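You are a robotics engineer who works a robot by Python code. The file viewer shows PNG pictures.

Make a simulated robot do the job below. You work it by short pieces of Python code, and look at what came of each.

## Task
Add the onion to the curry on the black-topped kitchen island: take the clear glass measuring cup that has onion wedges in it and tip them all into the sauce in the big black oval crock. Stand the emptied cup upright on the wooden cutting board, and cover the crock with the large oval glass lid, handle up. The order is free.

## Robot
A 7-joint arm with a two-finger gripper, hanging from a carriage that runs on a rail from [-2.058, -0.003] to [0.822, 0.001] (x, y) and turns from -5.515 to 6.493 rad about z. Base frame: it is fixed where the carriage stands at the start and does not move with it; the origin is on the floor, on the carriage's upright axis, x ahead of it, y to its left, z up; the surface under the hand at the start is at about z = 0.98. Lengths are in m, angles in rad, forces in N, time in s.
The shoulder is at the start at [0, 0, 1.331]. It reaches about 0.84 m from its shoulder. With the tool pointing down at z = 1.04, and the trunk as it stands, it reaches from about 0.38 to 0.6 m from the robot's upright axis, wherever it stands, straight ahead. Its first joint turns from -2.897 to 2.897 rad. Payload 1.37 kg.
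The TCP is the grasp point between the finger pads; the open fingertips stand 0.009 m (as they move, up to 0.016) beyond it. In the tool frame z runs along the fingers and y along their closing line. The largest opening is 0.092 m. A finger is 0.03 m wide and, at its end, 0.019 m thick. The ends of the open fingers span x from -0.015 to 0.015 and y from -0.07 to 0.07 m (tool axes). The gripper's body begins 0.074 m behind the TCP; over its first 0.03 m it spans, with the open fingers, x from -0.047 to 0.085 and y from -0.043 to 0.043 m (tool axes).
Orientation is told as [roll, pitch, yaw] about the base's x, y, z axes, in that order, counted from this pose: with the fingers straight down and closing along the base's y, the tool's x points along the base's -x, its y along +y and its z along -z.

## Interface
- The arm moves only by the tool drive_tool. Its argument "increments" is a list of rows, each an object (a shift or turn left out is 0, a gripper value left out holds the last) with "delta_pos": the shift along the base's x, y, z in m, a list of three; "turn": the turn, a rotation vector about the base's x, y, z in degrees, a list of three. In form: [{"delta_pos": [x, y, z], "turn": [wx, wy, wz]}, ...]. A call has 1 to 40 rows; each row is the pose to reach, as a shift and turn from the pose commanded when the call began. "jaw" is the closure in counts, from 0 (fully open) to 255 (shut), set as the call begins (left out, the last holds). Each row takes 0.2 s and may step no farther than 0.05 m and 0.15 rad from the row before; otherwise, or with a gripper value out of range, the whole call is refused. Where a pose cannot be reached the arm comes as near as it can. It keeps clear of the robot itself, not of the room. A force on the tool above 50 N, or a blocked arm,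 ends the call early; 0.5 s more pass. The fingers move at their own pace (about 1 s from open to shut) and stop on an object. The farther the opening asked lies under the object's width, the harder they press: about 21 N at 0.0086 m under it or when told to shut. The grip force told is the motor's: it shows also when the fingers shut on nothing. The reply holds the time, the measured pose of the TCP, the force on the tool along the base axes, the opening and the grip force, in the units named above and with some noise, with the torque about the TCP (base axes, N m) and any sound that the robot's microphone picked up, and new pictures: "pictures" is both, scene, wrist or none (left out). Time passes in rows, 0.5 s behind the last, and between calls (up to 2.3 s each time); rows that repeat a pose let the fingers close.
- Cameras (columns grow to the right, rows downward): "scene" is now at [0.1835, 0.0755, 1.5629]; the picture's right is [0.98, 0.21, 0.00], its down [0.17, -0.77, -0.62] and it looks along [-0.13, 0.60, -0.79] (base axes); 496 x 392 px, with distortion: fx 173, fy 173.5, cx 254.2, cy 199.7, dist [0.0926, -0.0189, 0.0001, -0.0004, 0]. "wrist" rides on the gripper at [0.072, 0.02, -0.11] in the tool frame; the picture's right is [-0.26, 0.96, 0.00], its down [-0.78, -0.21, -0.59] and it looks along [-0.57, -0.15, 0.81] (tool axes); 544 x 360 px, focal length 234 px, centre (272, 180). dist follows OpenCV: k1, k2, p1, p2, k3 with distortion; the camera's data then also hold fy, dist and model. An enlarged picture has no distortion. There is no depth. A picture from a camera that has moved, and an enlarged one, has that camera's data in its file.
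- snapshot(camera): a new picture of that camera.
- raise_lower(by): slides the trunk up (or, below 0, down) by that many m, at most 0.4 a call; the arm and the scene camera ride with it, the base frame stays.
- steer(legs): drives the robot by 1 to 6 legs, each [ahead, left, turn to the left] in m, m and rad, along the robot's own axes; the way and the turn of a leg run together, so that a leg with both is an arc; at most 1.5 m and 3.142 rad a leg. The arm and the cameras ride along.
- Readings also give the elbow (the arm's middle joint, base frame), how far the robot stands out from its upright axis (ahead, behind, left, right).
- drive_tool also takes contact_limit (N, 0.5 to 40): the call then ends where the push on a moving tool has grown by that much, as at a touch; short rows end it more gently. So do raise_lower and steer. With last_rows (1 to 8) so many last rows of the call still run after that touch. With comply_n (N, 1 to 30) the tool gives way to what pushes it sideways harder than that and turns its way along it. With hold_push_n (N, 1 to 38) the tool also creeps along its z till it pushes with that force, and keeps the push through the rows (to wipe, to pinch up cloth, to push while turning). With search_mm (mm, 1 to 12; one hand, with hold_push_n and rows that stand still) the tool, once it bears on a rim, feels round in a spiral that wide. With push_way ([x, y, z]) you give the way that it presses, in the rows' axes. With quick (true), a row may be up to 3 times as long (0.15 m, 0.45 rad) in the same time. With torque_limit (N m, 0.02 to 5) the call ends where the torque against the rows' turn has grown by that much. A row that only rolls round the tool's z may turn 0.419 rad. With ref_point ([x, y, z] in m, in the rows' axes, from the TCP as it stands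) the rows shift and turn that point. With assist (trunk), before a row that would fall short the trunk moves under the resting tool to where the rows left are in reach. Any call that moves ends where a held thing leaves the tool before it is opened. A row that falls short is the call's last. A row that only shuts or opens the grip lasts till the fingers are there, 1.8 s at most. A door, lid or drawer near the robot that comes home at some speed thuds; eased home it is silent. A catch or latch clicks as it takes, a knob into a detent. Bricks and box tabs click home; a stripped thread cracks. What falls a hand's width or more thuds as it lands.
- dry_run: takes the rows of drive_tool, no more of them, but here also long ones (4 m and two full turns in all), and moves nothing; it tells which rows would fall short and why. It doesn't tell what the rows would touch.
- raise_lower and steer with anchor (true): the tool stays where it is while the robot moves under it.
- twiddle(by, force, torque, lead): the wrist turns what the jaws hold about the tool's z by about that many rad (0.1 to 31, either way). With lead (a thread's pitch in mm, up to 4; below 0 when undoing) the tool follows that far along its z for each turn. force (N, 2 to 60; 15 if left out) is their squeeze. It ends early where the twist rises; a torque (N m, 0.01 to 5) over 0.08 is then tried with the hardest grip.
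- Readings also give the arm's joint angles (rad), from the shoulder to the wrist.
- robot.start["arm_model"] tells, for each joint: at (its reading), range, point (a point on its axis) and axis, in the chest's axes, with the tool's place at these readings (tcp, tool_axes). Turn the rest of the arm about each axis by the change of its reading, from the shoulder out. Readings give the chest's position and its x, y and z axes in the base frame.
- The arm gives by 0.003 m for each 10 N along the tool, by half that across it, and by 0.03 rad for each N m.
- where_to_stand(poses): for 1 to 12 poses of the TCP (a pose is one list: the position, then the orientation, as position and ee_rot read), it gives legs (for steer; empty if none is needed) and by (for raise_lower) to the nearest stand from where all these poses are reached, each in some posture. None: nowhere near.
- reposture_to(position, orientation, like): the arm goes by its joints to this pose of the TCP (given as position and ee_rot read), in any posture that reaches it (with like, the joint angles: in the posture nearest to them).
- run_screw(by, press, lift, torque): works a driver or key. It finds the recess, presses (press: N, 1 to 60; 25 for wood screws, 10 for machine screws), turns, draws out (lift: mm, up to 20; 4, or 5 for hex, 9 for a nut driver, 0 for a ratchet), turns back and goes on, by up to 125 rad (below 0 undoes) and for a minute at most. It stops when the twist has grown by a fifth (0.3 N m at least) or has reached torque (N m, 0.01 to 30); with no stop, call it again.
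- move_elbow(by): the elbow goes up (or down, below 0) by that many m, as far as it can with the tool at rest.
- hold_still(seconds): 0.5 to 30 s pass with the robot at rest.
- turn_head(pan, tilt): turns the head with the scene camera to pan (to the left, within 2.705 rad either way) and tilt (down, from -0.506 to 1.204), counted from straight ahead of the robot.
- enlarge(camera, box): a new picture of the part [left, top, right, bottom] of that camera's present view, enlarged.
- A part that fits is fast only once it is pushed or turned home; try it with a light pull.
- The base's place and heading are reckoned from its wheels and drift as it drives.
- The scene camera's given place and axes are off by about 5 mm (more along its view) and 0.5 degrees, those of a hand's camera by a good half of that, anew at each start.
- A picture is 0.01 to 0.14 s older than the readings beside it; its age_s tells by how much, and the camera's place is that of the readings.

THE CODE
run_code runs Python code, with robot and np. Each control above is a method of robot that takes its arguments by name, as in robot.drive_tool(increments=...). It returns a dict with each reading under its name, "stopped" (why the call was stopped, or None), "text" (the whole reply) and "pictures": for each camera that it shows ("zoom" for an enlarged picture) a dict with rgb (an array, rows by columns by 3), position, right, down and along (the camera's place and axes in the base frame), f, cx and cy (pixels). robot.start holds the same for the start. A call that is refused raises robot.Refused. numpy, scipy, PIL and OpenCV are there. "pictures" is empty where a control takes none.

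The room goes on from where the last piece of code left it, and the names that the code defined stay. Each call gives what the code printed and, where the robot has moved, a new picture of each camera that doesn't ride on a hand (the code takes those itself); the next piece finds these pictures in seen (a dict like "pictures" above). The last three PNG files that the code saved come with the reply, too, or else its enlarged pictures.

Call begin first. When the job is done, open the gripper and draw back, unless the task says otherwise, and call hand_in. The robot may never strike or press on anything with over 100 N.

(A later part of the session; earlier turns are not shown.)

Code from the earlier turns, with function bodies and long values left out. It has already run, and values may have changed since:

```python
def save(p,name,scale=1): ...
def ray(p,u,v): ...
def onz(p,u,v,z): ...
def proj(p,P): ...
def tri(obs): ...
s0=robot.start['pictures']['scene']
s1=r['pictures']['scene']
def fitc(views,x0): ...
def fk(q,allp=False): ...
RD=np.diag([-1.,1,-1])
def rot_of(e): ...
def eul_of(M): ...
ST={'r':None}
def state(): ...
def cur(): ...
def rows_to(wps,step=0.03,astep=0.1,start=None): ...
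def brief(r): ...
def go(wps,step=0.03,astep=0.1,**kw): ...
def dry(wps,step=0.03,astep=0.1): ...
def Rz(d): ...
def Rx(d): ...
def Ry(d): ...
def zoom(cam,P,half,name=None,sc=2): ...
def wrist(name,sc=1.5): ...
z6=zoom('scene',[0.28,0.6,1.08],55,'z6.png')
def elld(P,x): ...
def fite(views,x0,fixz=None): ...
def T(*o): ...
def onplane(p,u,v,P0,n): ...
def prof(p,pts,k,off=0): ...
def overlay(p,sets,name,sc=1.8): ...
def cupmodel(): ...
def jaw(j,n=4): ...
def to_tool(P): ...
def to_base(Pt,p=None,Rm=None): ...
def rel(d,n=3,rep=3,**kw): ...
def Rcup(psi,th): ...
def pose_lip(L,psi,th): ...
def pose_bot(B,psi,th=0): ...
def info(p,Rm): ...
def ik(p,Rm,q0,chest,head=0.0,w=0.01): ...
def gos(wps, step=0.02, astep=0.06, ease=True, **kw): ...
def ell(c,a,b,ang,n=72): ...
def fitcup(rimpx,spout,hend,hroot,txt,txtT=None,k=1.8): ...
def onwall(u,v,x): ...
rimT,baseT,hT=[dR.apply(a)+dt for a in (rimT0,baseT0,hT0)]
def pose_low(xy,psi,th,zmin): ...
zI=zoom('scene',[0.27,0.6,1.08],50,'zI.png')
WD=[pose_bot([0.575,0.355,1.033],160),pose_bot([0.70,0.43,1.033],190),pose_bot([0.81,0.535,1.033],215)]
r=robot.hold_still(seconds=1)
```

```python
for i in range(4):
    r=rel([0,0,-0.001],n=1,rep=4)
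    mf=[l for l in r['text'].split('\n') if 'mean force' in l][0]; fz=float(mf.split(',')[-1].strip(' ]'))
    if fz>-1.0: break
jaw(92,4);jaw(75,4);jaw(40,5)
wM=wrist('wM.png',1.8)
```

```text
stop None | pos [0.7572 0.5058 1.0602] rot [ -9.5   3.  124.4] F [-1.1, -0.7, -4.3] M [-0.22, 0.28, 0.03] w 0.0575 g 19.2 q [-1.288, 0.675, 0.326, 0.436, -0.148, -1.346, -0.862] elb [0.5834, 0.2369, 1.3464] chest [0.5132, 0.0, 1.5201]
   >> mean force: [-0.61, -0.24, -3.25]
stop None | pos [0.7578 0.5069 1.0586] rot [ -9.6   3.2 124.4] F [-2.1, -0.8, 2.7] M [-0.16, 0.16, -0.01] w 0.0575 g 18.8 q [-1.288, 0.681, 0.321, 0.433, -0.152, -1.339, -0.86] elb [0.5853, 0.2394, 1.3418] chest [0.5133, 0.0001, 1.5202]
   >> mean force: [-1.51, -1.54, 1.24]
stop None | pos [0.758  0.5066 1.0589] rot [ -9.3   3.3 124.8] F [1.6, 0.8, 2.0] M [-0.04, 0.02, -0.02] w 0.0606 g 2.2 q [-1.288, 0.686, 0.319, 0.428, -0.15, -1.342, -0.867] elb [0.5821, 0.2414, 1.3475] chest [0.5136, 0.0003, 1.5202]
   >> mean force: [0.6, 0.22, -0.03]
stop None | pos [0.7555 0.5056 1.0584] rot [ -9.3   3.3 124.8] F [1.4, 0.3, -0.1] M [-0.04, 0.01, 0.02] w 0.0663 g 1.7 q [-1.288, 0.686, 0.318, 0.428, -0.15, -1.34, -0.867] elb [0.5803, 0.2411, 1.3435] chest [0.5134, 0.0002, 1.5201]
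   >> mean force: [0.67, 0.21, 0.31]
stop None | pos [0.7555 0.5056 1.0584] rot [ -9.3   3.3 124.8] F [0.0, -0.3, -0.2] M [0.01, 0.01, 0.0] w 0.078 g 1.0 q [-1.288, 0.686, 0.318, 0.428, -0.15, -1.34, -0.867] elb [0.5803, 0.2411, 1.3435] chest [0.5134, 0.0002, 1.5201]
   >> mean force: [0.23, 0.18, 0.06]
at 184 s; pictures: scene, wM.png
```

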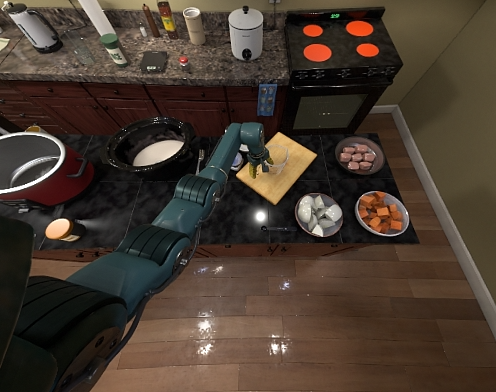

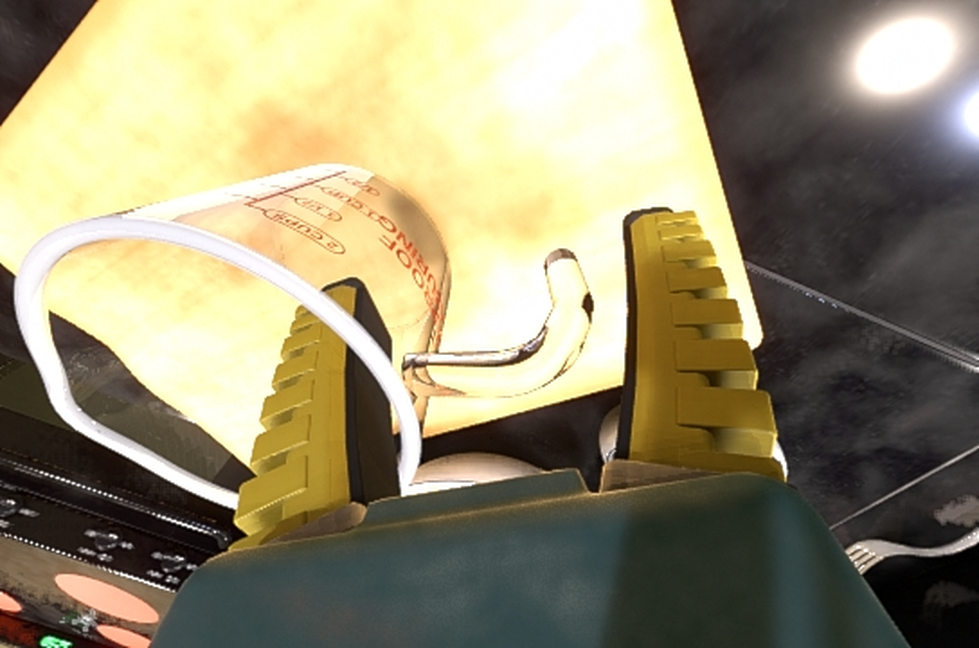

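```python
p,Rm=cur()
go([(p-Rm[:,2]*0.07+[0.003,0.002,0],Rm)],step=0.008,contact_limit=3)
gos([([0.70,0.44,1.25],Rz(90)@RD)])
zN=zoom('scene',[0.81,0.55,1.03],55,'zN.png')
wN=wrist('wN.png',1.8)
```

```text
stop None | pos [0.7485 0.5048 1.1248] rot [ -9.3   3.3 124.8] F [0.0, 0.7, -0.2] M [-0.03, 0.02, -0.01] w 0.078 g 1.0 q [-1.304, 0.557, 0.532, 0.567, -0.148, -1.566, -0.887] elb [0.5763, 0.2297, 1.3466] chest [0.5133, 0.0002, 1.5201]
stop None | pos [0.6999 0.4418 1.2513] rot [-0.3 -0.2 89.8] F [-0.6, -0.2, -0.6] M [-0.02, -0.01, 0.01] w 0.078 g 0.2 q [-1.3, 0.243, 1.018, 0.764, -0.005, -2.019, -0.271] elb [0.566, 0.19, 1.3797] chest [0.5133, -0.0001, 1.5438]
at 191 s; pictures: scene, zN.png, wN.png
```

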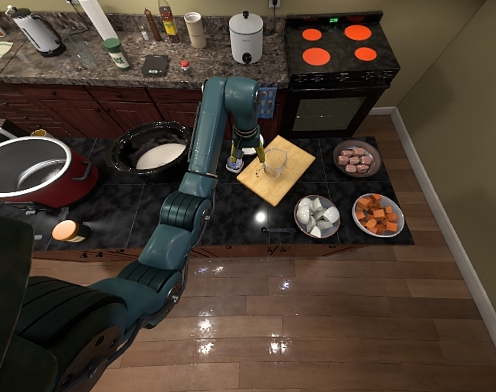

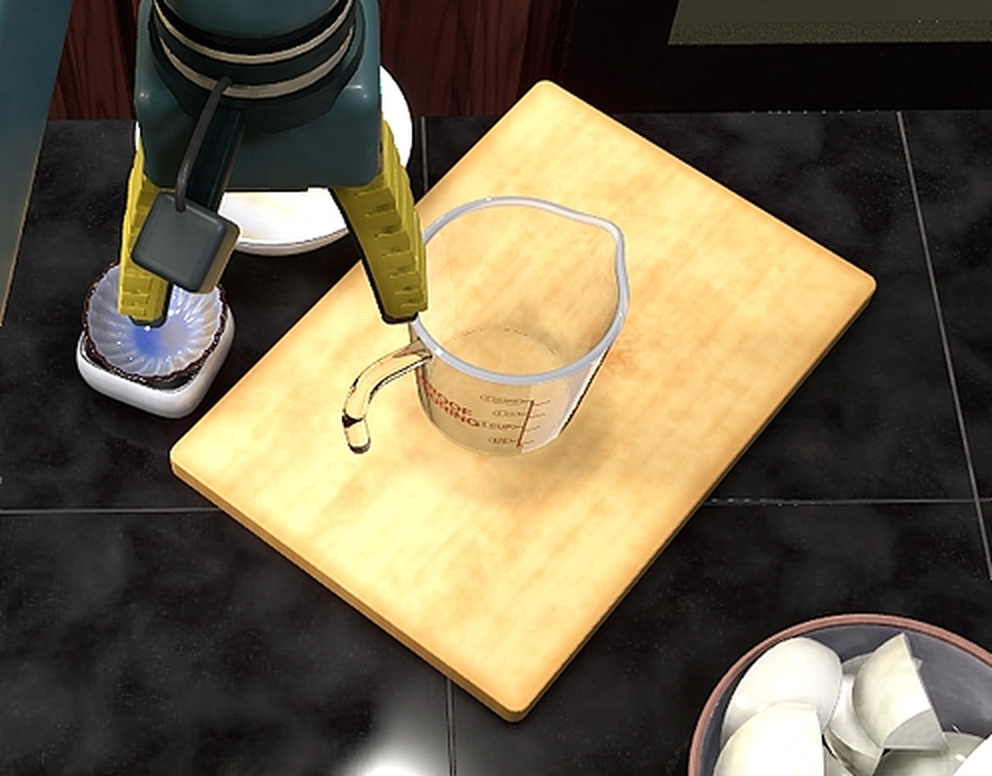

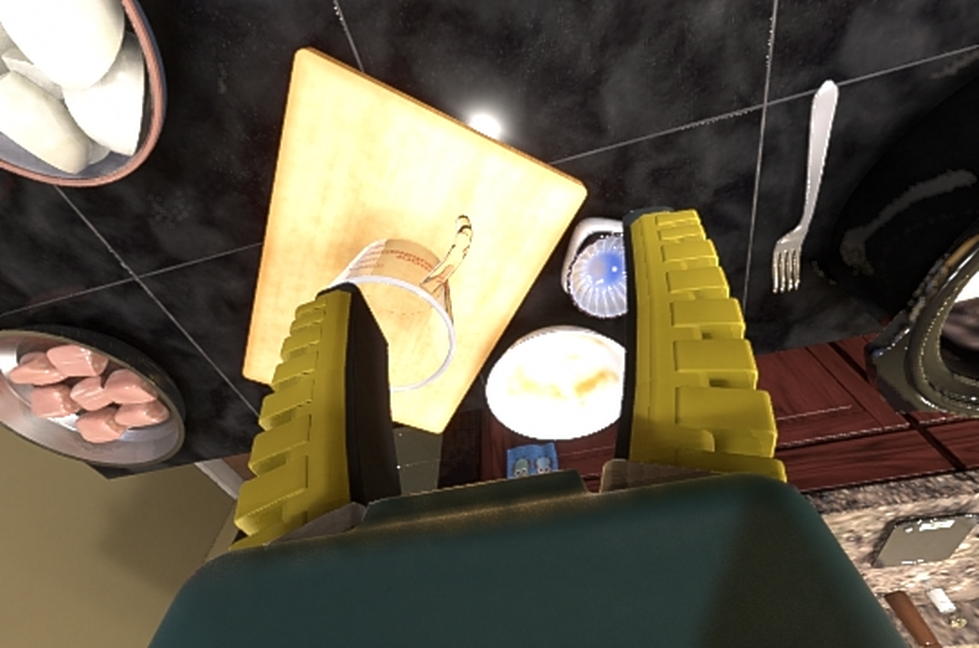

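```python
gos([([0.62,0.50,1.30],Rx(15)@Rz(45)@RD)],jaw=0)
r=robot.steer(legs=[[-0.27,0,0]]);ST['r']=r;brief(r);print(r['robot x, y, heading'])
gos([([0.30,0.60,1.33],Rx(12)@Ry(18)@Rz(0)@RD)])
c1=wrist('c1.png',1.8)
```

```text
stop None | pos [0.6203 0.4981 1.3007] rot [ 10.5 -10.4  44.3] F [-0.2, -0.6, -0.3] M [-0.01, 0.03, -0.03] w 0.0921 g 0.1 q [-1.466, 0.126, 1.328, 0.628, 0.031, -1.827, 0.686] elb [0.5303, 0.1783, 1.4053] chest [0.5133, -0.0001, 1.5439]
stop None | pos [0.3528 0.4989 1.301 ] rot [ 10.7 -10.3  43.7] F [-0.7, -0.6, 0.8] M [0.01, -0.01, 0.0] w 0.0921 g 0.1 q [-1.468, 0.126, 1.328, 0.628, 0.03, -1.826, 0.693] elb [0.2622, 0.1785, 1.4077] chest [0.2461, -0.0003, 1.5433]
[0.2441, -0.0008, -0.002]
stop None | pos [0.2986 0.5998 1.3311] rot [12.7 17.3  3.8] F [-0.3, -0.8, -0.3] M [-0.01, 0.03, -0.03] w 0.0921 g 0.0 q [-1.457, 0.881, 0.784, 0.246, 0.337, -1.73, 1.504] elb [0.2774, 0.2724, 1.494] chest [0.2438, 0.0002, 1.5441]
at 201 s; pictures: scene, c1.png
```

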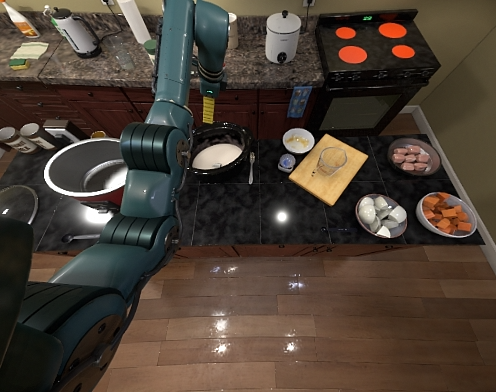

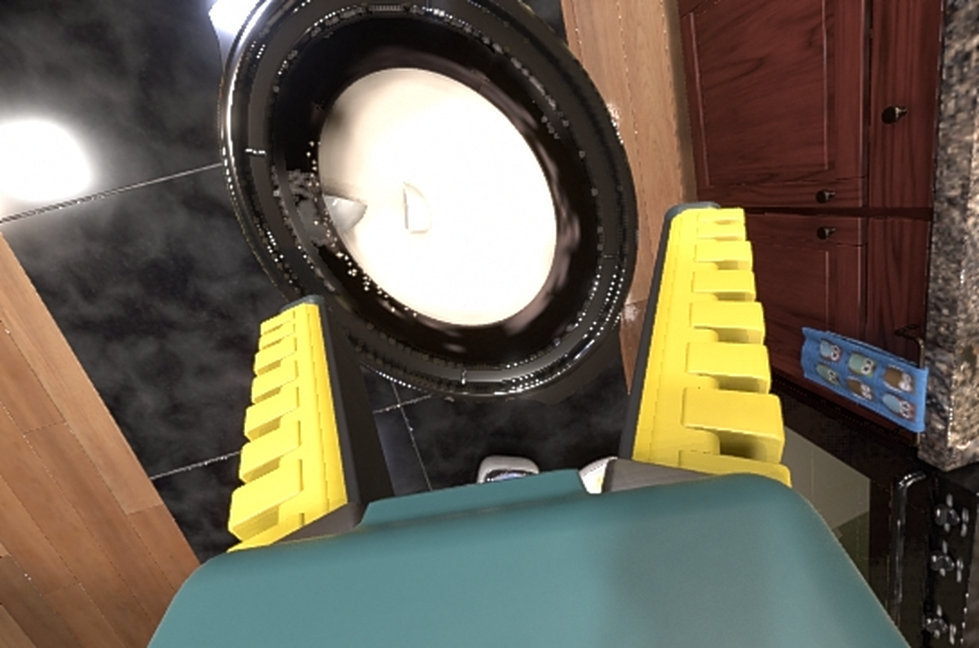

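```python
cz1=zoom('wrist',[0.27,0.55,1.03],110,'cz1.png',1.8)
gos([([0.27,0.52,1.33],Rx(10)@Rz(90)@RD)],astep=0.08)
c2=wrist('c2.png',1.8)
gos([([0.27,0.43,1.22],Rx(28)@Rz(90)@RD)])
c3=wrist('c3.png',1.8)
```

```text
stop None | pos [0.2698 0.5194 1.3309] rot [-0.2 -9.6 90.1] F [0.4, -0.7, 0.0] M [0.01, -0.02, 0.02] w 0.0921 g 0.0 q [-1.648, 0.344, 1.3, 0.419, -0.014, -1.895, 0.066] elb [0.2282, 0.2048, 1.443] chest [0.2438, 0.0001, 1.5441]
stop None | pos [0.2711 0.4297 1.2208] rot [  0.3 -28.3  89.8] F [0.2, -0.2, 1.1] M [0.02, -0.02, 0.02] w 0.0921 g 0.1 q [-1.677, -0.71, 1.566, 1.112, -0.047, -1.477, 0.098] elb [0.2379, 0.04, 1.3357] chest [0.2444, -0.0, 1.5277]
at 208 s; pictures: scene, cz1.png, c2.png, c3.png
```

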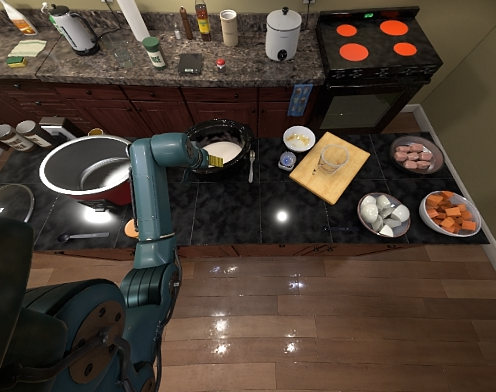

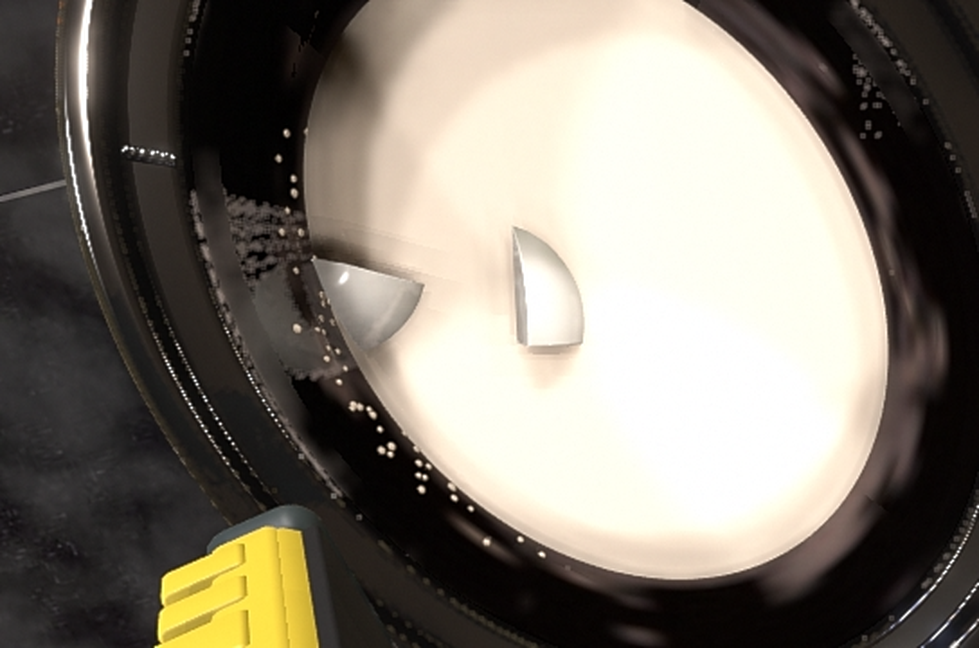

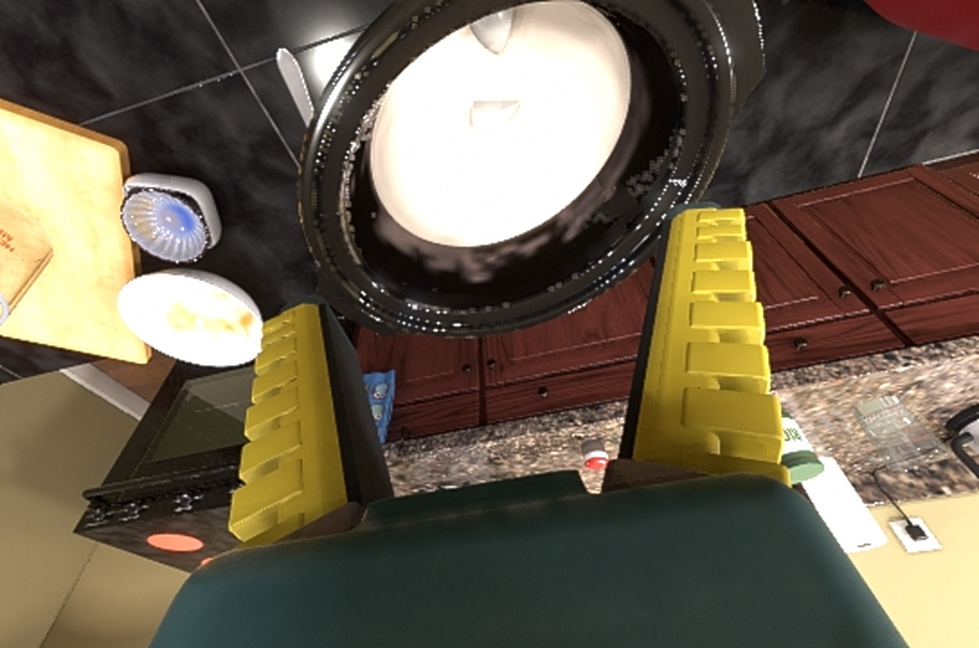

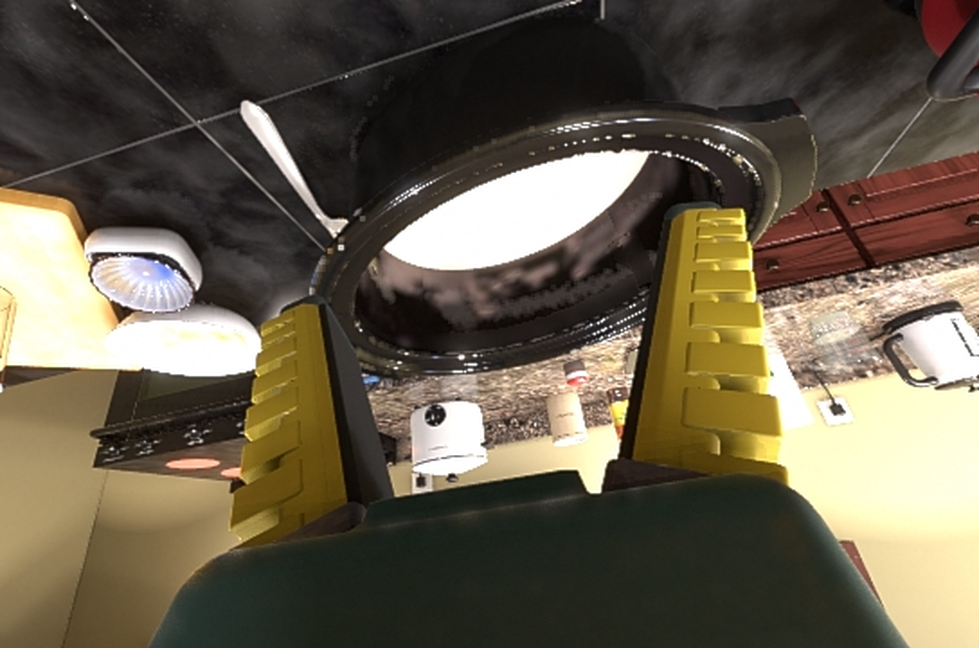

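```python
def sc_(pts,k=1.8): return [(u/k,v/k) for u,v in pts]
o1=sc_([(240,30),(222,80),(219,130),(226,190),(250,250),(285,298),(380,377),(430,394),(480,401),(600,340),(625,295),(638,235),(632,170),(610,110),(575,55),(540,18)])
o2=sc_([(390,2),(350,50),(312,115),(299,170),(301,225),(440,338),(490,335),(550,320),(610,290),(655,257),(705,195),(728,140)])
o3=sc_([(360,210),(420,170),(500,133),(580,110),(660,101),(430,375),(500,370),(570,353),(630,328),(312,280)])
x,f=fite([(c1,o1),(c2,o2),(c3,o3)],[0.27,0.6,1.12,0.17,0.13,0.47]);print(x,np.degrees(x[5]),f.std(),np.abs(f).max())
xr=x
x,f=fite([(c1,o1),(c2,o2)],[0.27,0.6,1.12,0.17,0.13,0.47]);print(x,np.degrees(x[5]),f.std())
s1_=sc_([(320,140),(330,105),(360,78),(405,68),(460,82),(510,120),(545,175),(557,230),(545,285),(510,318),(465,326),(420,315),(375,283),(345,240),(324,190)])
s2_=sc_([(370,150),(378,110),(400,75),(600,12),(625,45),(630,90),(612,145),(570,197),(520,232),(460,247),(410,237),(380,200)])
s3_=sc_([(400,262),(440,270),(500,263),(560,240),(610,205),(640,168)])
x,f=fite([(c1,s1_),(c2,s2_),(c3,s3_)],[0.27,0.6,1.02,0.13,0.1,0.47]);print(x,np.degrees(x[5]),f.std())
xs=x
for p,n in((c1,'c1'),(c2,'c2'),(c3,'c3')):
    overlay(p,[(ell(xr[:3],xr[3],xr[4],xr[5]),'lime'),(ell(xs[:3],xs[3],xs[4],xs[5]),'red')],n+'.png')
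print('tile',onz(c2,240/1.8,71/1.8,0.98),onz(c3,196/1.8,123/1.8,0.98),onz(c1,401/1.8,406/1.8,0.98))
```

```text
[0.2706 0.6001 1.1231 0.1759 0.1434 0.4525] 25.927160923540193 0.002066917113045463 0.005283500839125037
[0.2701 0.5998 1.1256 0.1738 0.1423 0.4303] 24.653299616671706 0.0017495253860621372
[0.2729 0.601  1.0134 0.1387 0.1031 0.4337] 24.851760585284698 0.0024744061622556514
tile [0.4846 0.4852 0.98  ] [0.4813 0.4837 0.98  ] [0.481  0.4847 0.98  ]
at 208 s; pictures: c1.png, c2.png, c3.png
```

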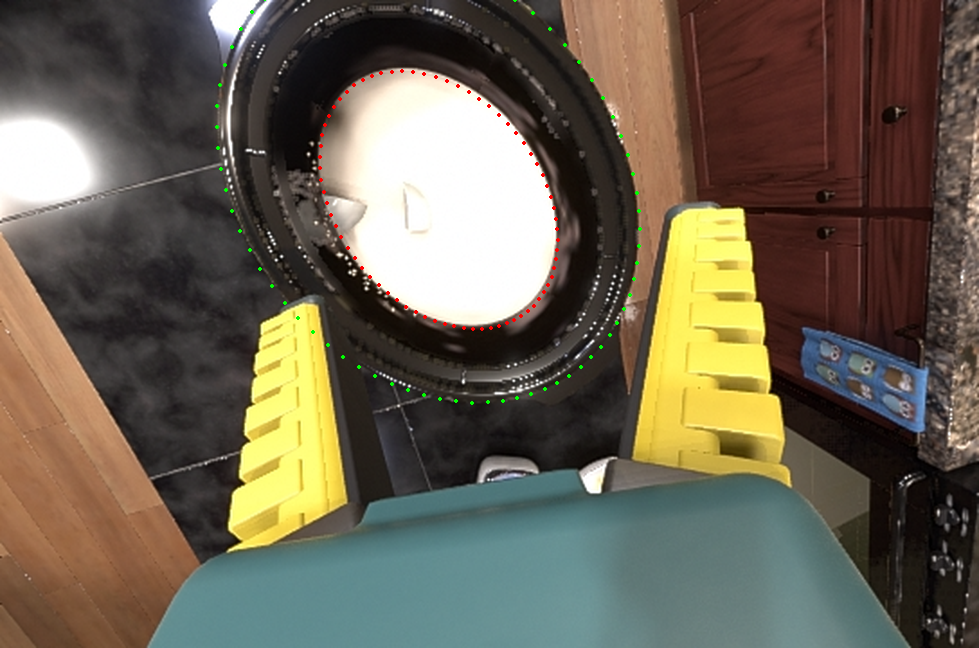

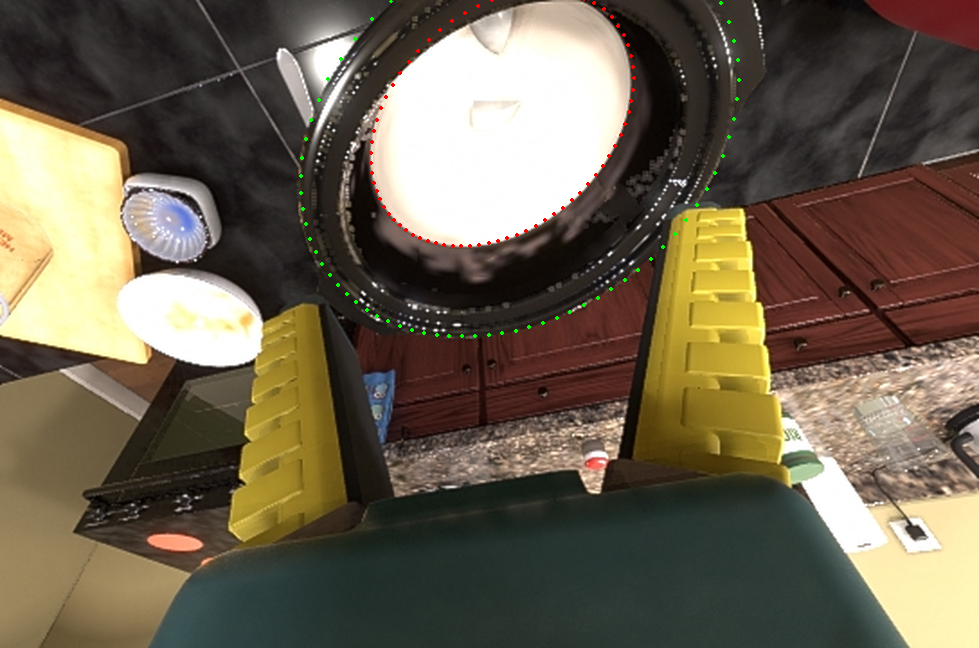

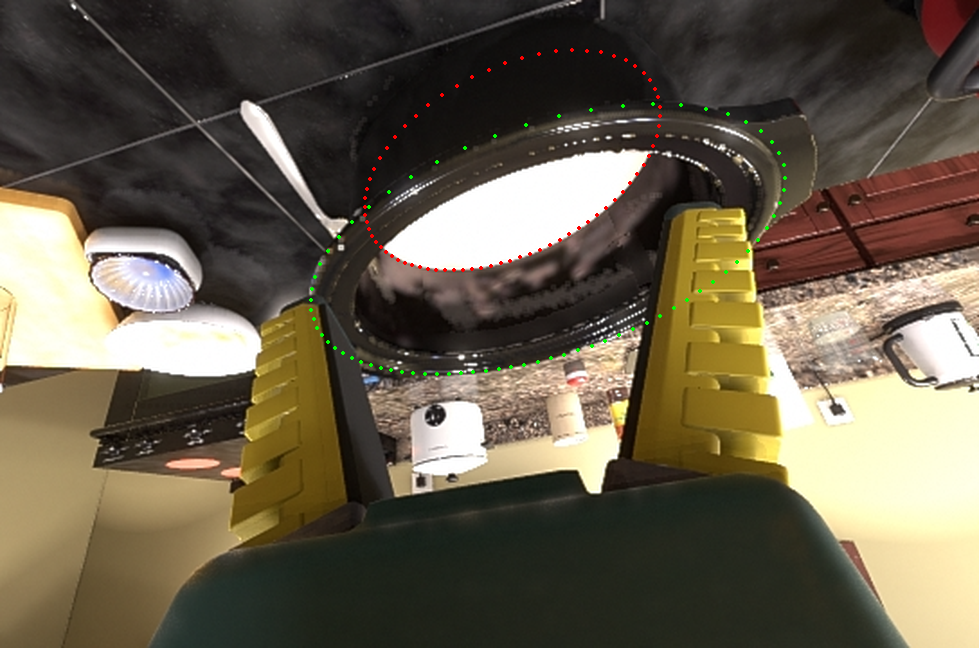

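```python
for zz,pts in ((zI,[(40,383),(97,520),(803,110),(878,232)]),(z6,[(49,387),(88,505),(745,138),(806,243)])):
    P=[onz(zz,u/2,v/2,1.125) for u,v in pts]; a=(P[0]+P[1])/2;b=(P[2]+P[3])/2; print((a+b)/2,np.degrees(np.arctan2(*(b-a)[1::-1])),np.linalg.norm(b-a))
gos([([0.27,0.45,1.34],Rx(15)@Rz(90)@RD)])
r=robot.steer(legs=[[-0.98,0,0]]);ST['r']=r;brief(r);print(r['robot x, y, heading'])
save(r['pictures']['scene'],'s5.png',2); s5=r['pictures']['scene']
l1=wrist('l1.png',1.8)
```

```text
[0.2607 0.6114 1.125 ] 25.371515562192478 0.37618223325415034
[0.2611 0.6105 1.125 ] 25.684202241274505 0.3757766293147801
stop None | pos [0.2708 0.4512 1.3412] rot [ -0.2 -15.   90.1] F [0.2, 0.0, -0.8] M [0.04, 0.03, 0.01] w 0.0921 g 0.1 q [-1.663, -0.068, 1.602, 0.74, -0.03, -2.016, 0.073] elb [0.231, 0.1477, 1.394] chest [0.2447, 0.0001, 1.5189]
stop None | pos [-0.7023  0.4504  1.3394] rot [ -0.3 -14.9  90.2] F [0.1, -0.2, -0.1] M [-0.01, 0.01, 0.02] w 0.0921 g 0.0 q [-1.663, -0.07, 1.602, 0.742, -0.03, -2.016, 0.073] elb [-0.7407, 0.1459, 1.395] chest [-0.727, -0.0004, 1.5189]
[-0.7271, 0.0034, 0.001]
at 217 s; pictures: scene, s5.png, l1.png
```

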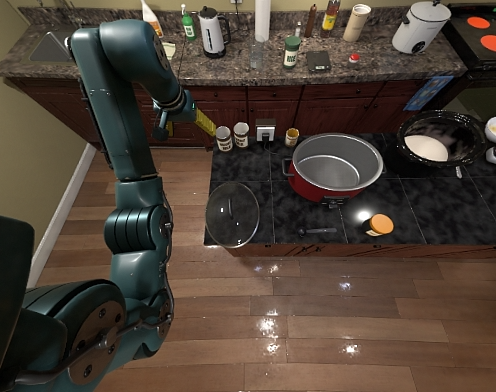

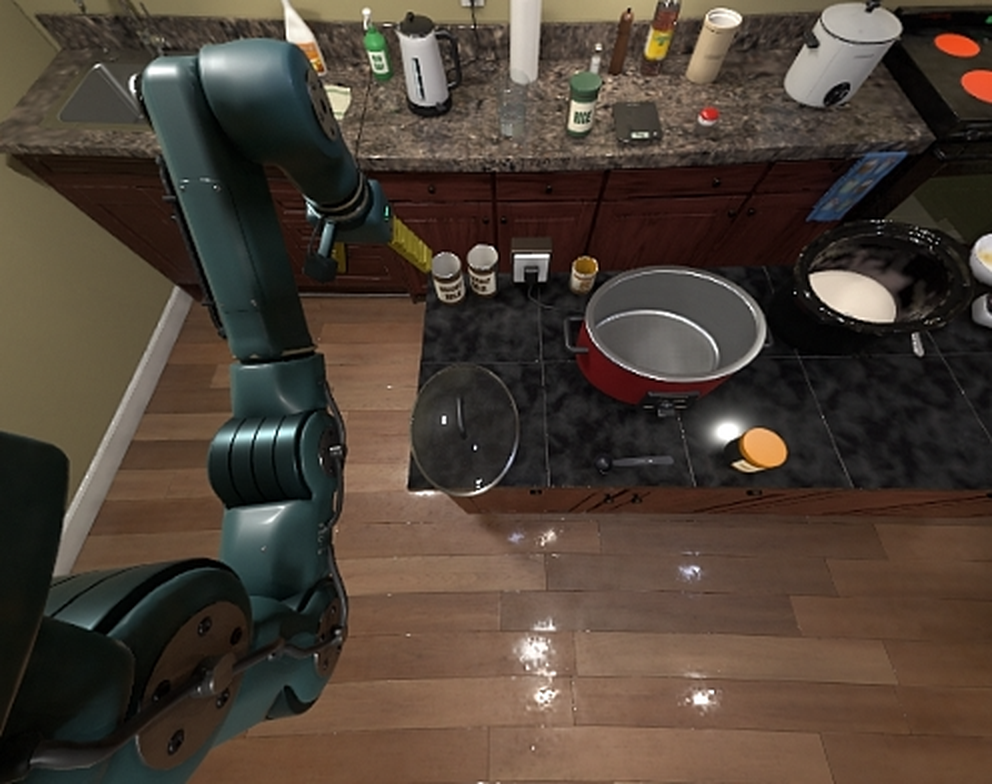

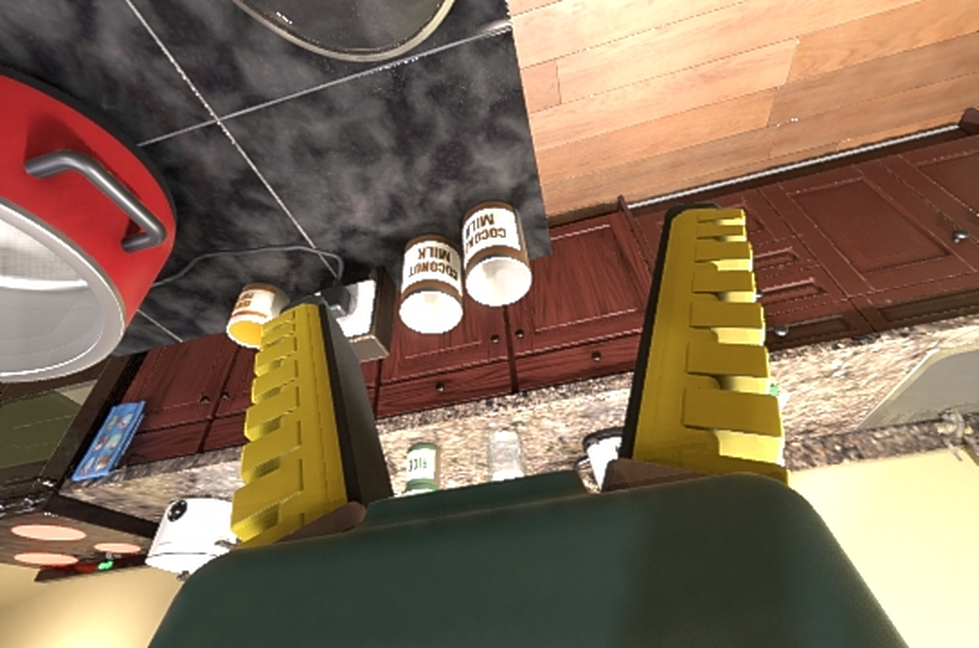

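```python
print(onz(s5,465/2,428/2,0.99))
lz=zoom('scene',[-0.63,0.31,1.0],50,'lz.png')
gos([([-0.60,0.37,1.22],Rx(5)@Rz(0)@RD)],astep=0.08)
l2=wrist('l2.png',1.8)
gos([([-0.66,0.33,1.11],Rx(5)@Ry(-10)@Rz(0)@RD)],astep=0.08)
l3=wrist('l3.png',1.8)
```

```text
[-0.6254  0.321   0.99  ]
stop None | pos [-0.5988  0.3702  1.2209] rot [5.2 0.1 0.1] F [0.5, -0.1, 0.3] M [-0.04, -0.02, 0.0] w 0.0921 g 0.2 q [-1.386, -0.408, 1.553, 0.92, 0.017, -1.976, 1.391] elb [-0.707, 0.0922, 1.3391] chest [-0.728, -0.0006, 1.5121]
stop None | pos [-0.6613  0.3282  1.1099] rot [  4.8 -10.1  -0.8] F [1.1, 0.0, 0.7] M [0.0, -0.02, 0.01] w 0.0921 g 0.1 q [-1.676, -0.752, 1.405, 1.11, -0.187, -1.696, 1.653] elb [-0.7268, 0.0144, 1.2978] chest [-0.7281, -0.0007, 1.5121]
at 224 s; pictures: scene, lz.png, l2.png, l3.png
```

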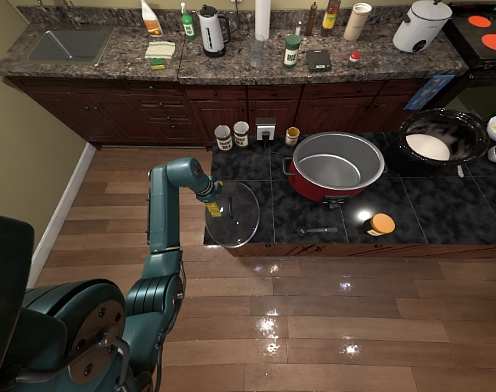

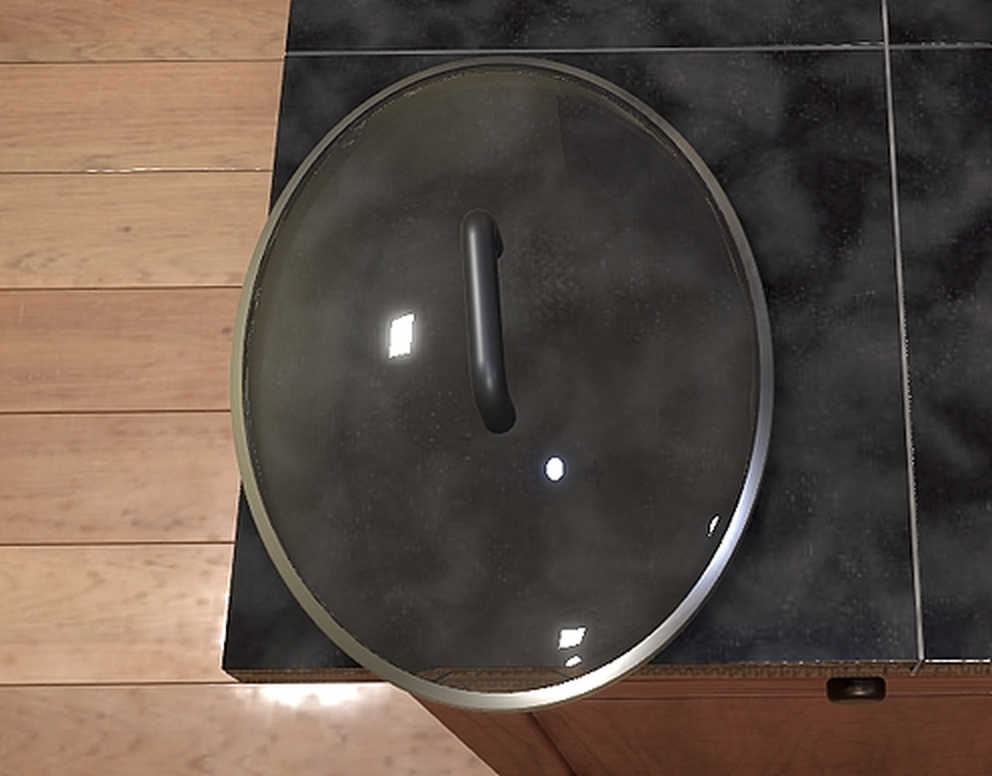

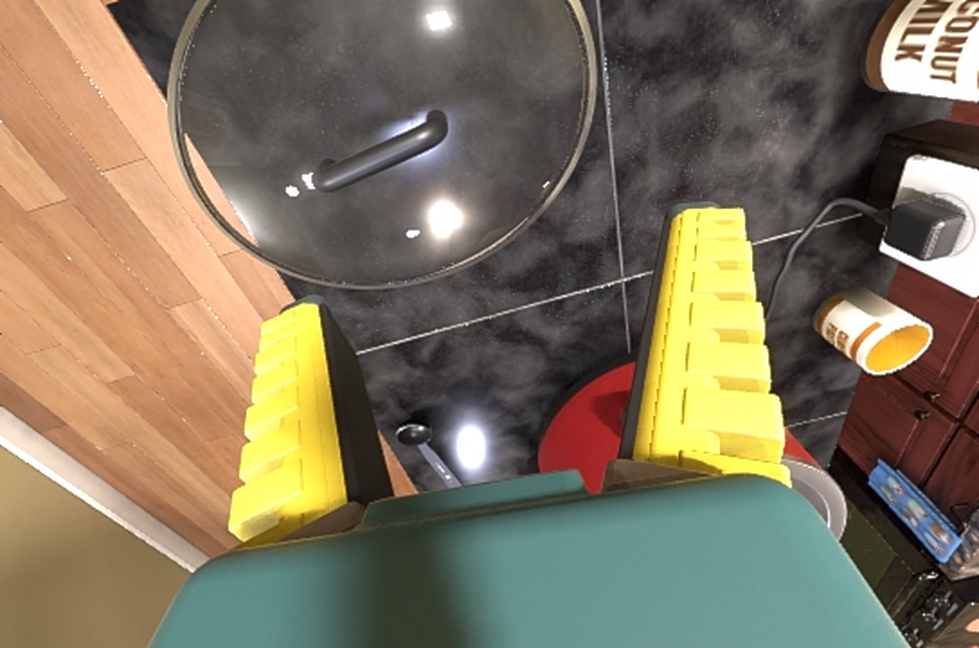

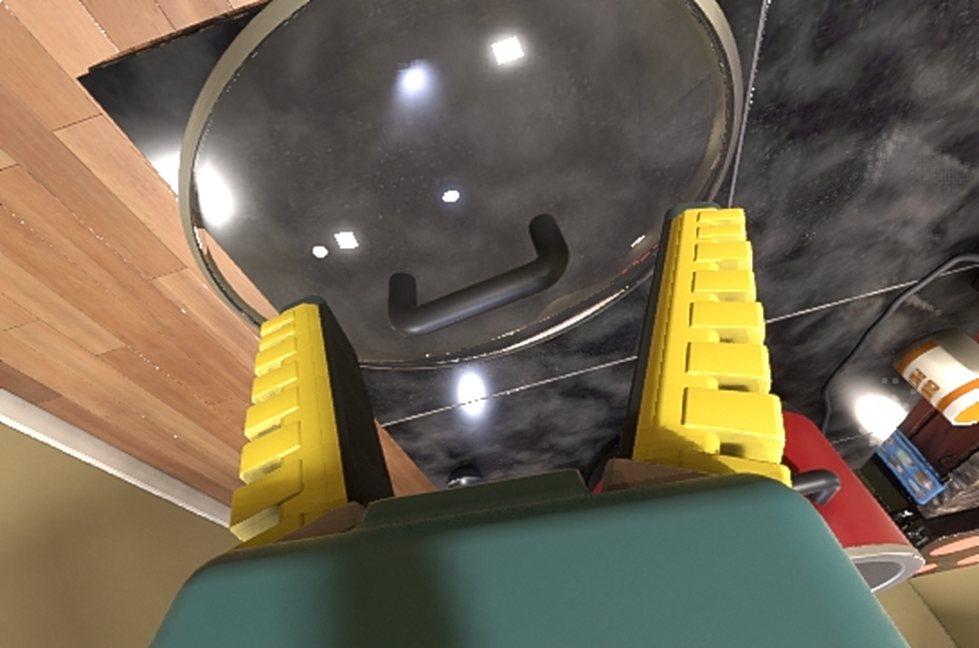

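```python
ol2=sc_([(200,5),(176,50),(167,100),(175,160),(205,218),(260,262),(320,286),(380,290),(450,272),(520,230),(572,170),(596,100),(596,50),(582,5)])
ol3=sc_([(270,3),(220,60),(188,125),(178,190),(190,255),(225,305),(380,371),(440,367),(520,350),(600,315),(650,278),(725,185),(745,110),(738,50),(716,3)])
x,f=fite([(l2,ol2),(l3,ol3)],[-0.62,0.31,0.985,0.16,0.125,1.65]);print(x,np.degrees(x[5]),f.std()); xl=x
x,f=fite([(l2,ol2),(l3,ol3)],[-0.62,0.31,0.985,0.16,0.125,1.65],fixz=0.984);print(x,np.degrees(x[5]),f.std())
olz=sc_([(505,57),(420,72),(340,122),(275,205),(240,300),(231,390),(245,500),(295,600),(380,680),(500,713),(600,690),(690,615),(750,515),(773,400),(762,280),(715,175),(650,105),(580,68)],2)
x,f=fite([(lz,olz)],[-0.62,0.31,0.985,0.16,0.125,1.65],fixz=0.984);print(x,np.degrees(x[5]),f.std())
k=1.8
A_=T((l2,327,168),(l3,402,284));B_=T((l2,436,120),(l3,542,226));print('feet',A_,B_)
A2=T((l2,322,183),(l3,404,321));B2=T((l2,438,131),(l3,556,264));print('corners',A2,B2)
d=B2[0]-A2[0];print((A2[0]+B2[0])/2,np.degrees(np.arctan2(d[1],d[0])),np.linalg.norm(d))
# rod diameter
for p,a,b in((l2,(377,149),(386,170)),(l3,(474,285),(485,311))):
    print(onz(p,a[0]/k,a[1]/k,A2[0][2]),onz(p,b[0]/k,b[1]/k,A2[0][2]),np.arccos(ray(p,a[0]/k,a[1]/k)[1]@ray(p,b[0]/k,b[1]/k)[1])*np.linalg.norm(p['position']-(A2[0]+B2[0])/2))
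# cooker rim
print('cooker',tri([(s0,246/2,343/2),(s1,302/2,404/2)]),tri([(s0,350/2,282/2),(s1,380/2,353/2)]))
```

```text
[-0.6227  0.3177  0.9922  0.1586  0.122   1.6839] 96.48203038113772 0.0009780516687179232
[-0.6196  0.3167  7.1435  0.1633  0.1259  1.68  ] 96.25722209257736 0.0020007831289843296
[-0.6283  0.332  15.3549  0.1606  0.1253  1.6737] 95.8945055218213 0.00040418602775481804
feet (array([-0.6211,  0.2798,  1.0299]), [0.0006095938341902232, 0.0006095938341903472]) (array([-0.6282,  0.3584,  1.0261]), [0.0004274151561076549, 0.00042741515610764797])
corners (array([-0.6178,  0.2804,  1.0547]), [0.00015121879983367962, 0.00015121879983361872]) (array([-0.6261,  0.3589,  1.0549]), [0.0011368197551994835, 0.001136819755199543])
[-0.622   0.3196  1.0548] 95.9870903499519 0.0789073441764831
[-0.627   0.3211  1.0547] [-0.614   0.3214  1.0547] 0.012840569560906923
[-0.6272  0.319   1.0547] [-0.6095  0.3195  1.0547] 0.013292011679718215
cooker (array([-0.4032,  0.4642,  1.0926]), [0.004679866715128403, 0.0046798667151286034]) (array([-0.2658,  0.6236,  1.141 ]), [0.0002161195003893885, 0.000216119500389584])
at 224 s; pictures: none, as the robot has not moved
```

```python
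HB=np.array([-0.622,0.319,1.055]);LA=96.1
def Rlid(a,tilt=12): return Rz(a)@Rx(tilt)@RD
print(Rlid(LA)[:,2],Rlid(25.5)[:,2])
gos([([-0.64,0.36,1.17],Rz(30)@RD),(HB+[0.02,0.02,0.10],Rlid(LA))],astep=0.08)
r=robot.steer(legs=[[0.36,0,0]],anchor=True);ST['r']=r;brief(r);print(r['robot x, y, heading'])
Rl=Rlid(LA)
dry([(HB,Rl),(HB+[0,0,0.1],Rl),([-0.60,0.46,1.30],Rl),([-0.52,0.48,1.30],Rlid(25.5))],0.05,0.14)
gos([(HB-Rl[:,2]*0.07,Rl)],jaw=120)
l4=wrist('l4.png',1.8)
def lidmodel():
    d=np.array([np.cos(np.radians(LA)),np.sin(np.radians(LA)),0])
    bar=np.array([HB+d*t for t in np.linspace(-0.0395,0.0395,9)]+[HB+d*t-[0,0,0.027] for t in(-0.0395,0.0395)])
    return ell([HB[0],HB[1],0.988],0.1605,0.124,np.radians(LA)),bar
lr,lb=lidmodel()
overlay(l4,[(lr,'lime'),(lb,'red')],'l4.png')
```

```text
[-0.2067 -0.0221 -0.9781] [-0.0895  0.1877 -0.9781]
stop None | pos [-0.6019  0.3386  1.1536] rot [12.2  0.2 95.9] F [-0.4, 1.0, 0.3] M [0.01, -0.02, 0.02] w 0.0921 g 0.0 q [-1.264, -0.398, 1.405, 0.888, 0.209, -1.977, -0.333] elb [-0.6977, 0.0847, 1.3257] chest [-0.7261, -0.001, 1.5227]
stop None | pos [-0.609   0.3393  1.1532] rot [12.2  0.3 95.7] F [0.5, 0.5, -0.1] M [0.0, 0.04, -0.02] w 0.0921 g 0.1 q [-2.22, -0.344, 1.358, 0.883, 0.187, -1.785, 0.599] elb [-0.4357, 0.0779, 1.3238] chest [-0.3748, -0.001, 1.5224]
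[-0.3729, 0.0001, -0.0]
every row is in reach
stop None | pos [-0.6077  0.3208  1.1251] rot [12.  -0.2 96.3] F [0.4, -0.3, -0.7] M [0.02, 0.0, -0.01] w 0.0499 g 2.3 q [-2.253, -0.44, 1.34, 0.935, 0.176, -1.714, 0.607] elb [-0.4238, 0.0615, 1.3099] chest [-0.3751, -0.001, 1.5224]
at 238 s; pictures: scene, l4.png
```

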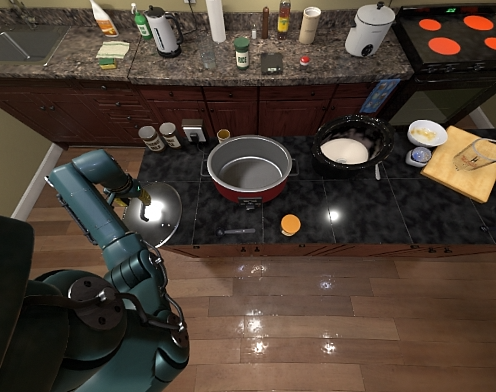

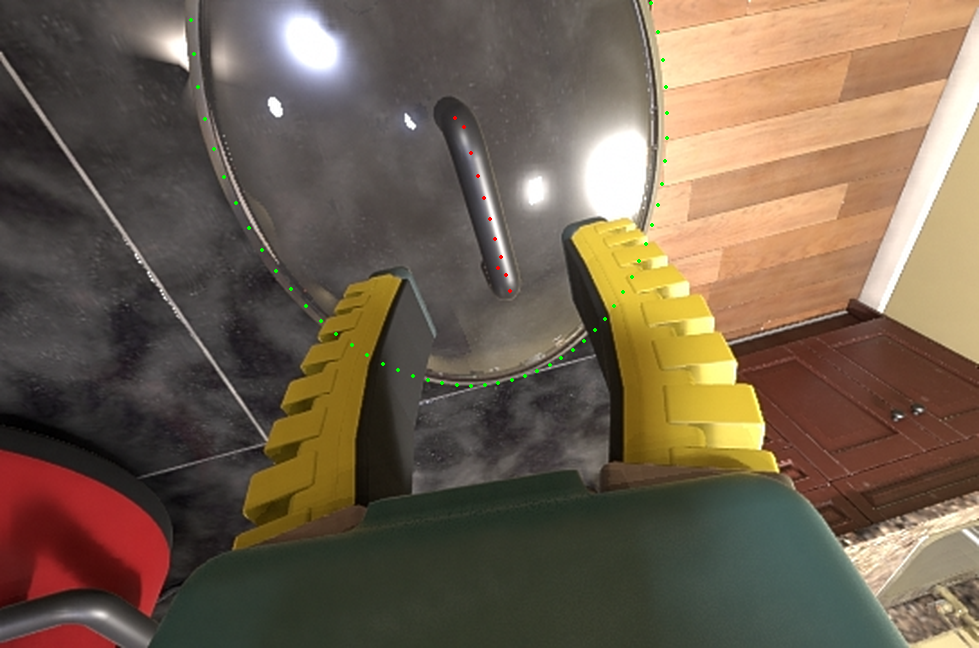

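```python
jaw(165)
HB=np.array([-0.622,0.3175,1.055])
go([(HB-Rl[:,2]*0.03,Rl)],step=0.015)
go([(HB+Rl[:,2]*0.002,Rl)],step=0.005,contact_limit=3)
l5=wrist('l5.png',1.8)
jaw(200);jaw(225);jaw(255,5)
l6=wrist('l6.png',1.8)
p,Rm=cur(); l6z=zoom('scene',p+[-0.007,0.012,0],30,'l6z.png')
```

```text
stop None | pos [-0.6078  0.321   1.1252] rot [12.  -0.3 96.3] F [-1.0, 0.3, -0.3] M [-0.03, -0.01, -0.02] w 0.0331 g 2.6 q [-2.253, -0.44, 1.34, 0.935, 0.176, -1.714, 0.607] elb [-0.4238, 0.0615, 1.3099] chest [-0.3751, -0.001, 1.5224]
   >> mean force: [-0.14, -0.14, 0.18]
stop None | pos [-0.6156  0.318   1.082 ] rot [11.8  0.3 96. ] F [-0.2, 0.0, -0.3] M [0.04, 0.0, -0.02] w 0.0331 g 2.9 q [-2.271, -0.398, 1.246, 0.874, 0.175, -1.609, 0.609] elb [-0.4269, 0.0611, 1.3022] chest [-0.3751, -0.001, 1.5224]
stop None | pos [-0.6214  0.3177  1.0529] rot [11.8  0.2 96. ] F [0.3, 0.6, 0.2] M [0.02, 0.01, -0.01] w 0.0331 g 2.7 q [-2.286, -0.358, 1.176, 0.829, 0.173, -1.529, 0.613] elb [-0.426, 0.0606, 1.2943] chest [-0.3751, -0.001, 1.5224]
stop None | pos [-0.623   0.3183  1.0529] rot [12.  -0.3 95.9] F [-1.2, -0.3, 0.5] M [-0.01, 0.0, -0.01] w 0.0219 g 2.8 q [-2.29, -0.367, 1.18, 0.836, 0.168, -1.524, 0.614] elb [-0.4269, 0.0607, 1.2944] chest [-0.3751, -0.001, 1.5224]
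   >> mean force: [0.05, 0.08, 0.03]
stop None | pos [-0.623   0.3183  1.0529] rot [12.  -0.3 95.9] F [0.7, 0.7, 0.7] M [0.0, 0.0, 0.02] w 0.0125 g 3.4 q [-2.29, -0.367, 1.18, 0.836, 0.168, -1.524, 0.614] elb [-0.4269, 0.0607, 1.2944] chest [-0.3751, -0.001, 1.5224]
   >> mean force: [-0.07, -0.41, 0.15]
stop None | pos [-0.6227  0.3159  1.0522] rot [11.9 -0.2 95.9] F [-0.1, 0.6, -2.0] M [-0.01, 0.01, 0.03] w 0.008 g 20.5 q [-2.292, -0.365, 1.176, 0.834, 0.166, -1.522, 0.618] elb [-0.427, 0.0588, 1.2932] chest [-0.375, -0.0012, 1.5223]
   >> mean force: [0.05, 0.54, -0.16]
at 246 s; pictures: scene, l5.png, l6.png, l6z.png
```

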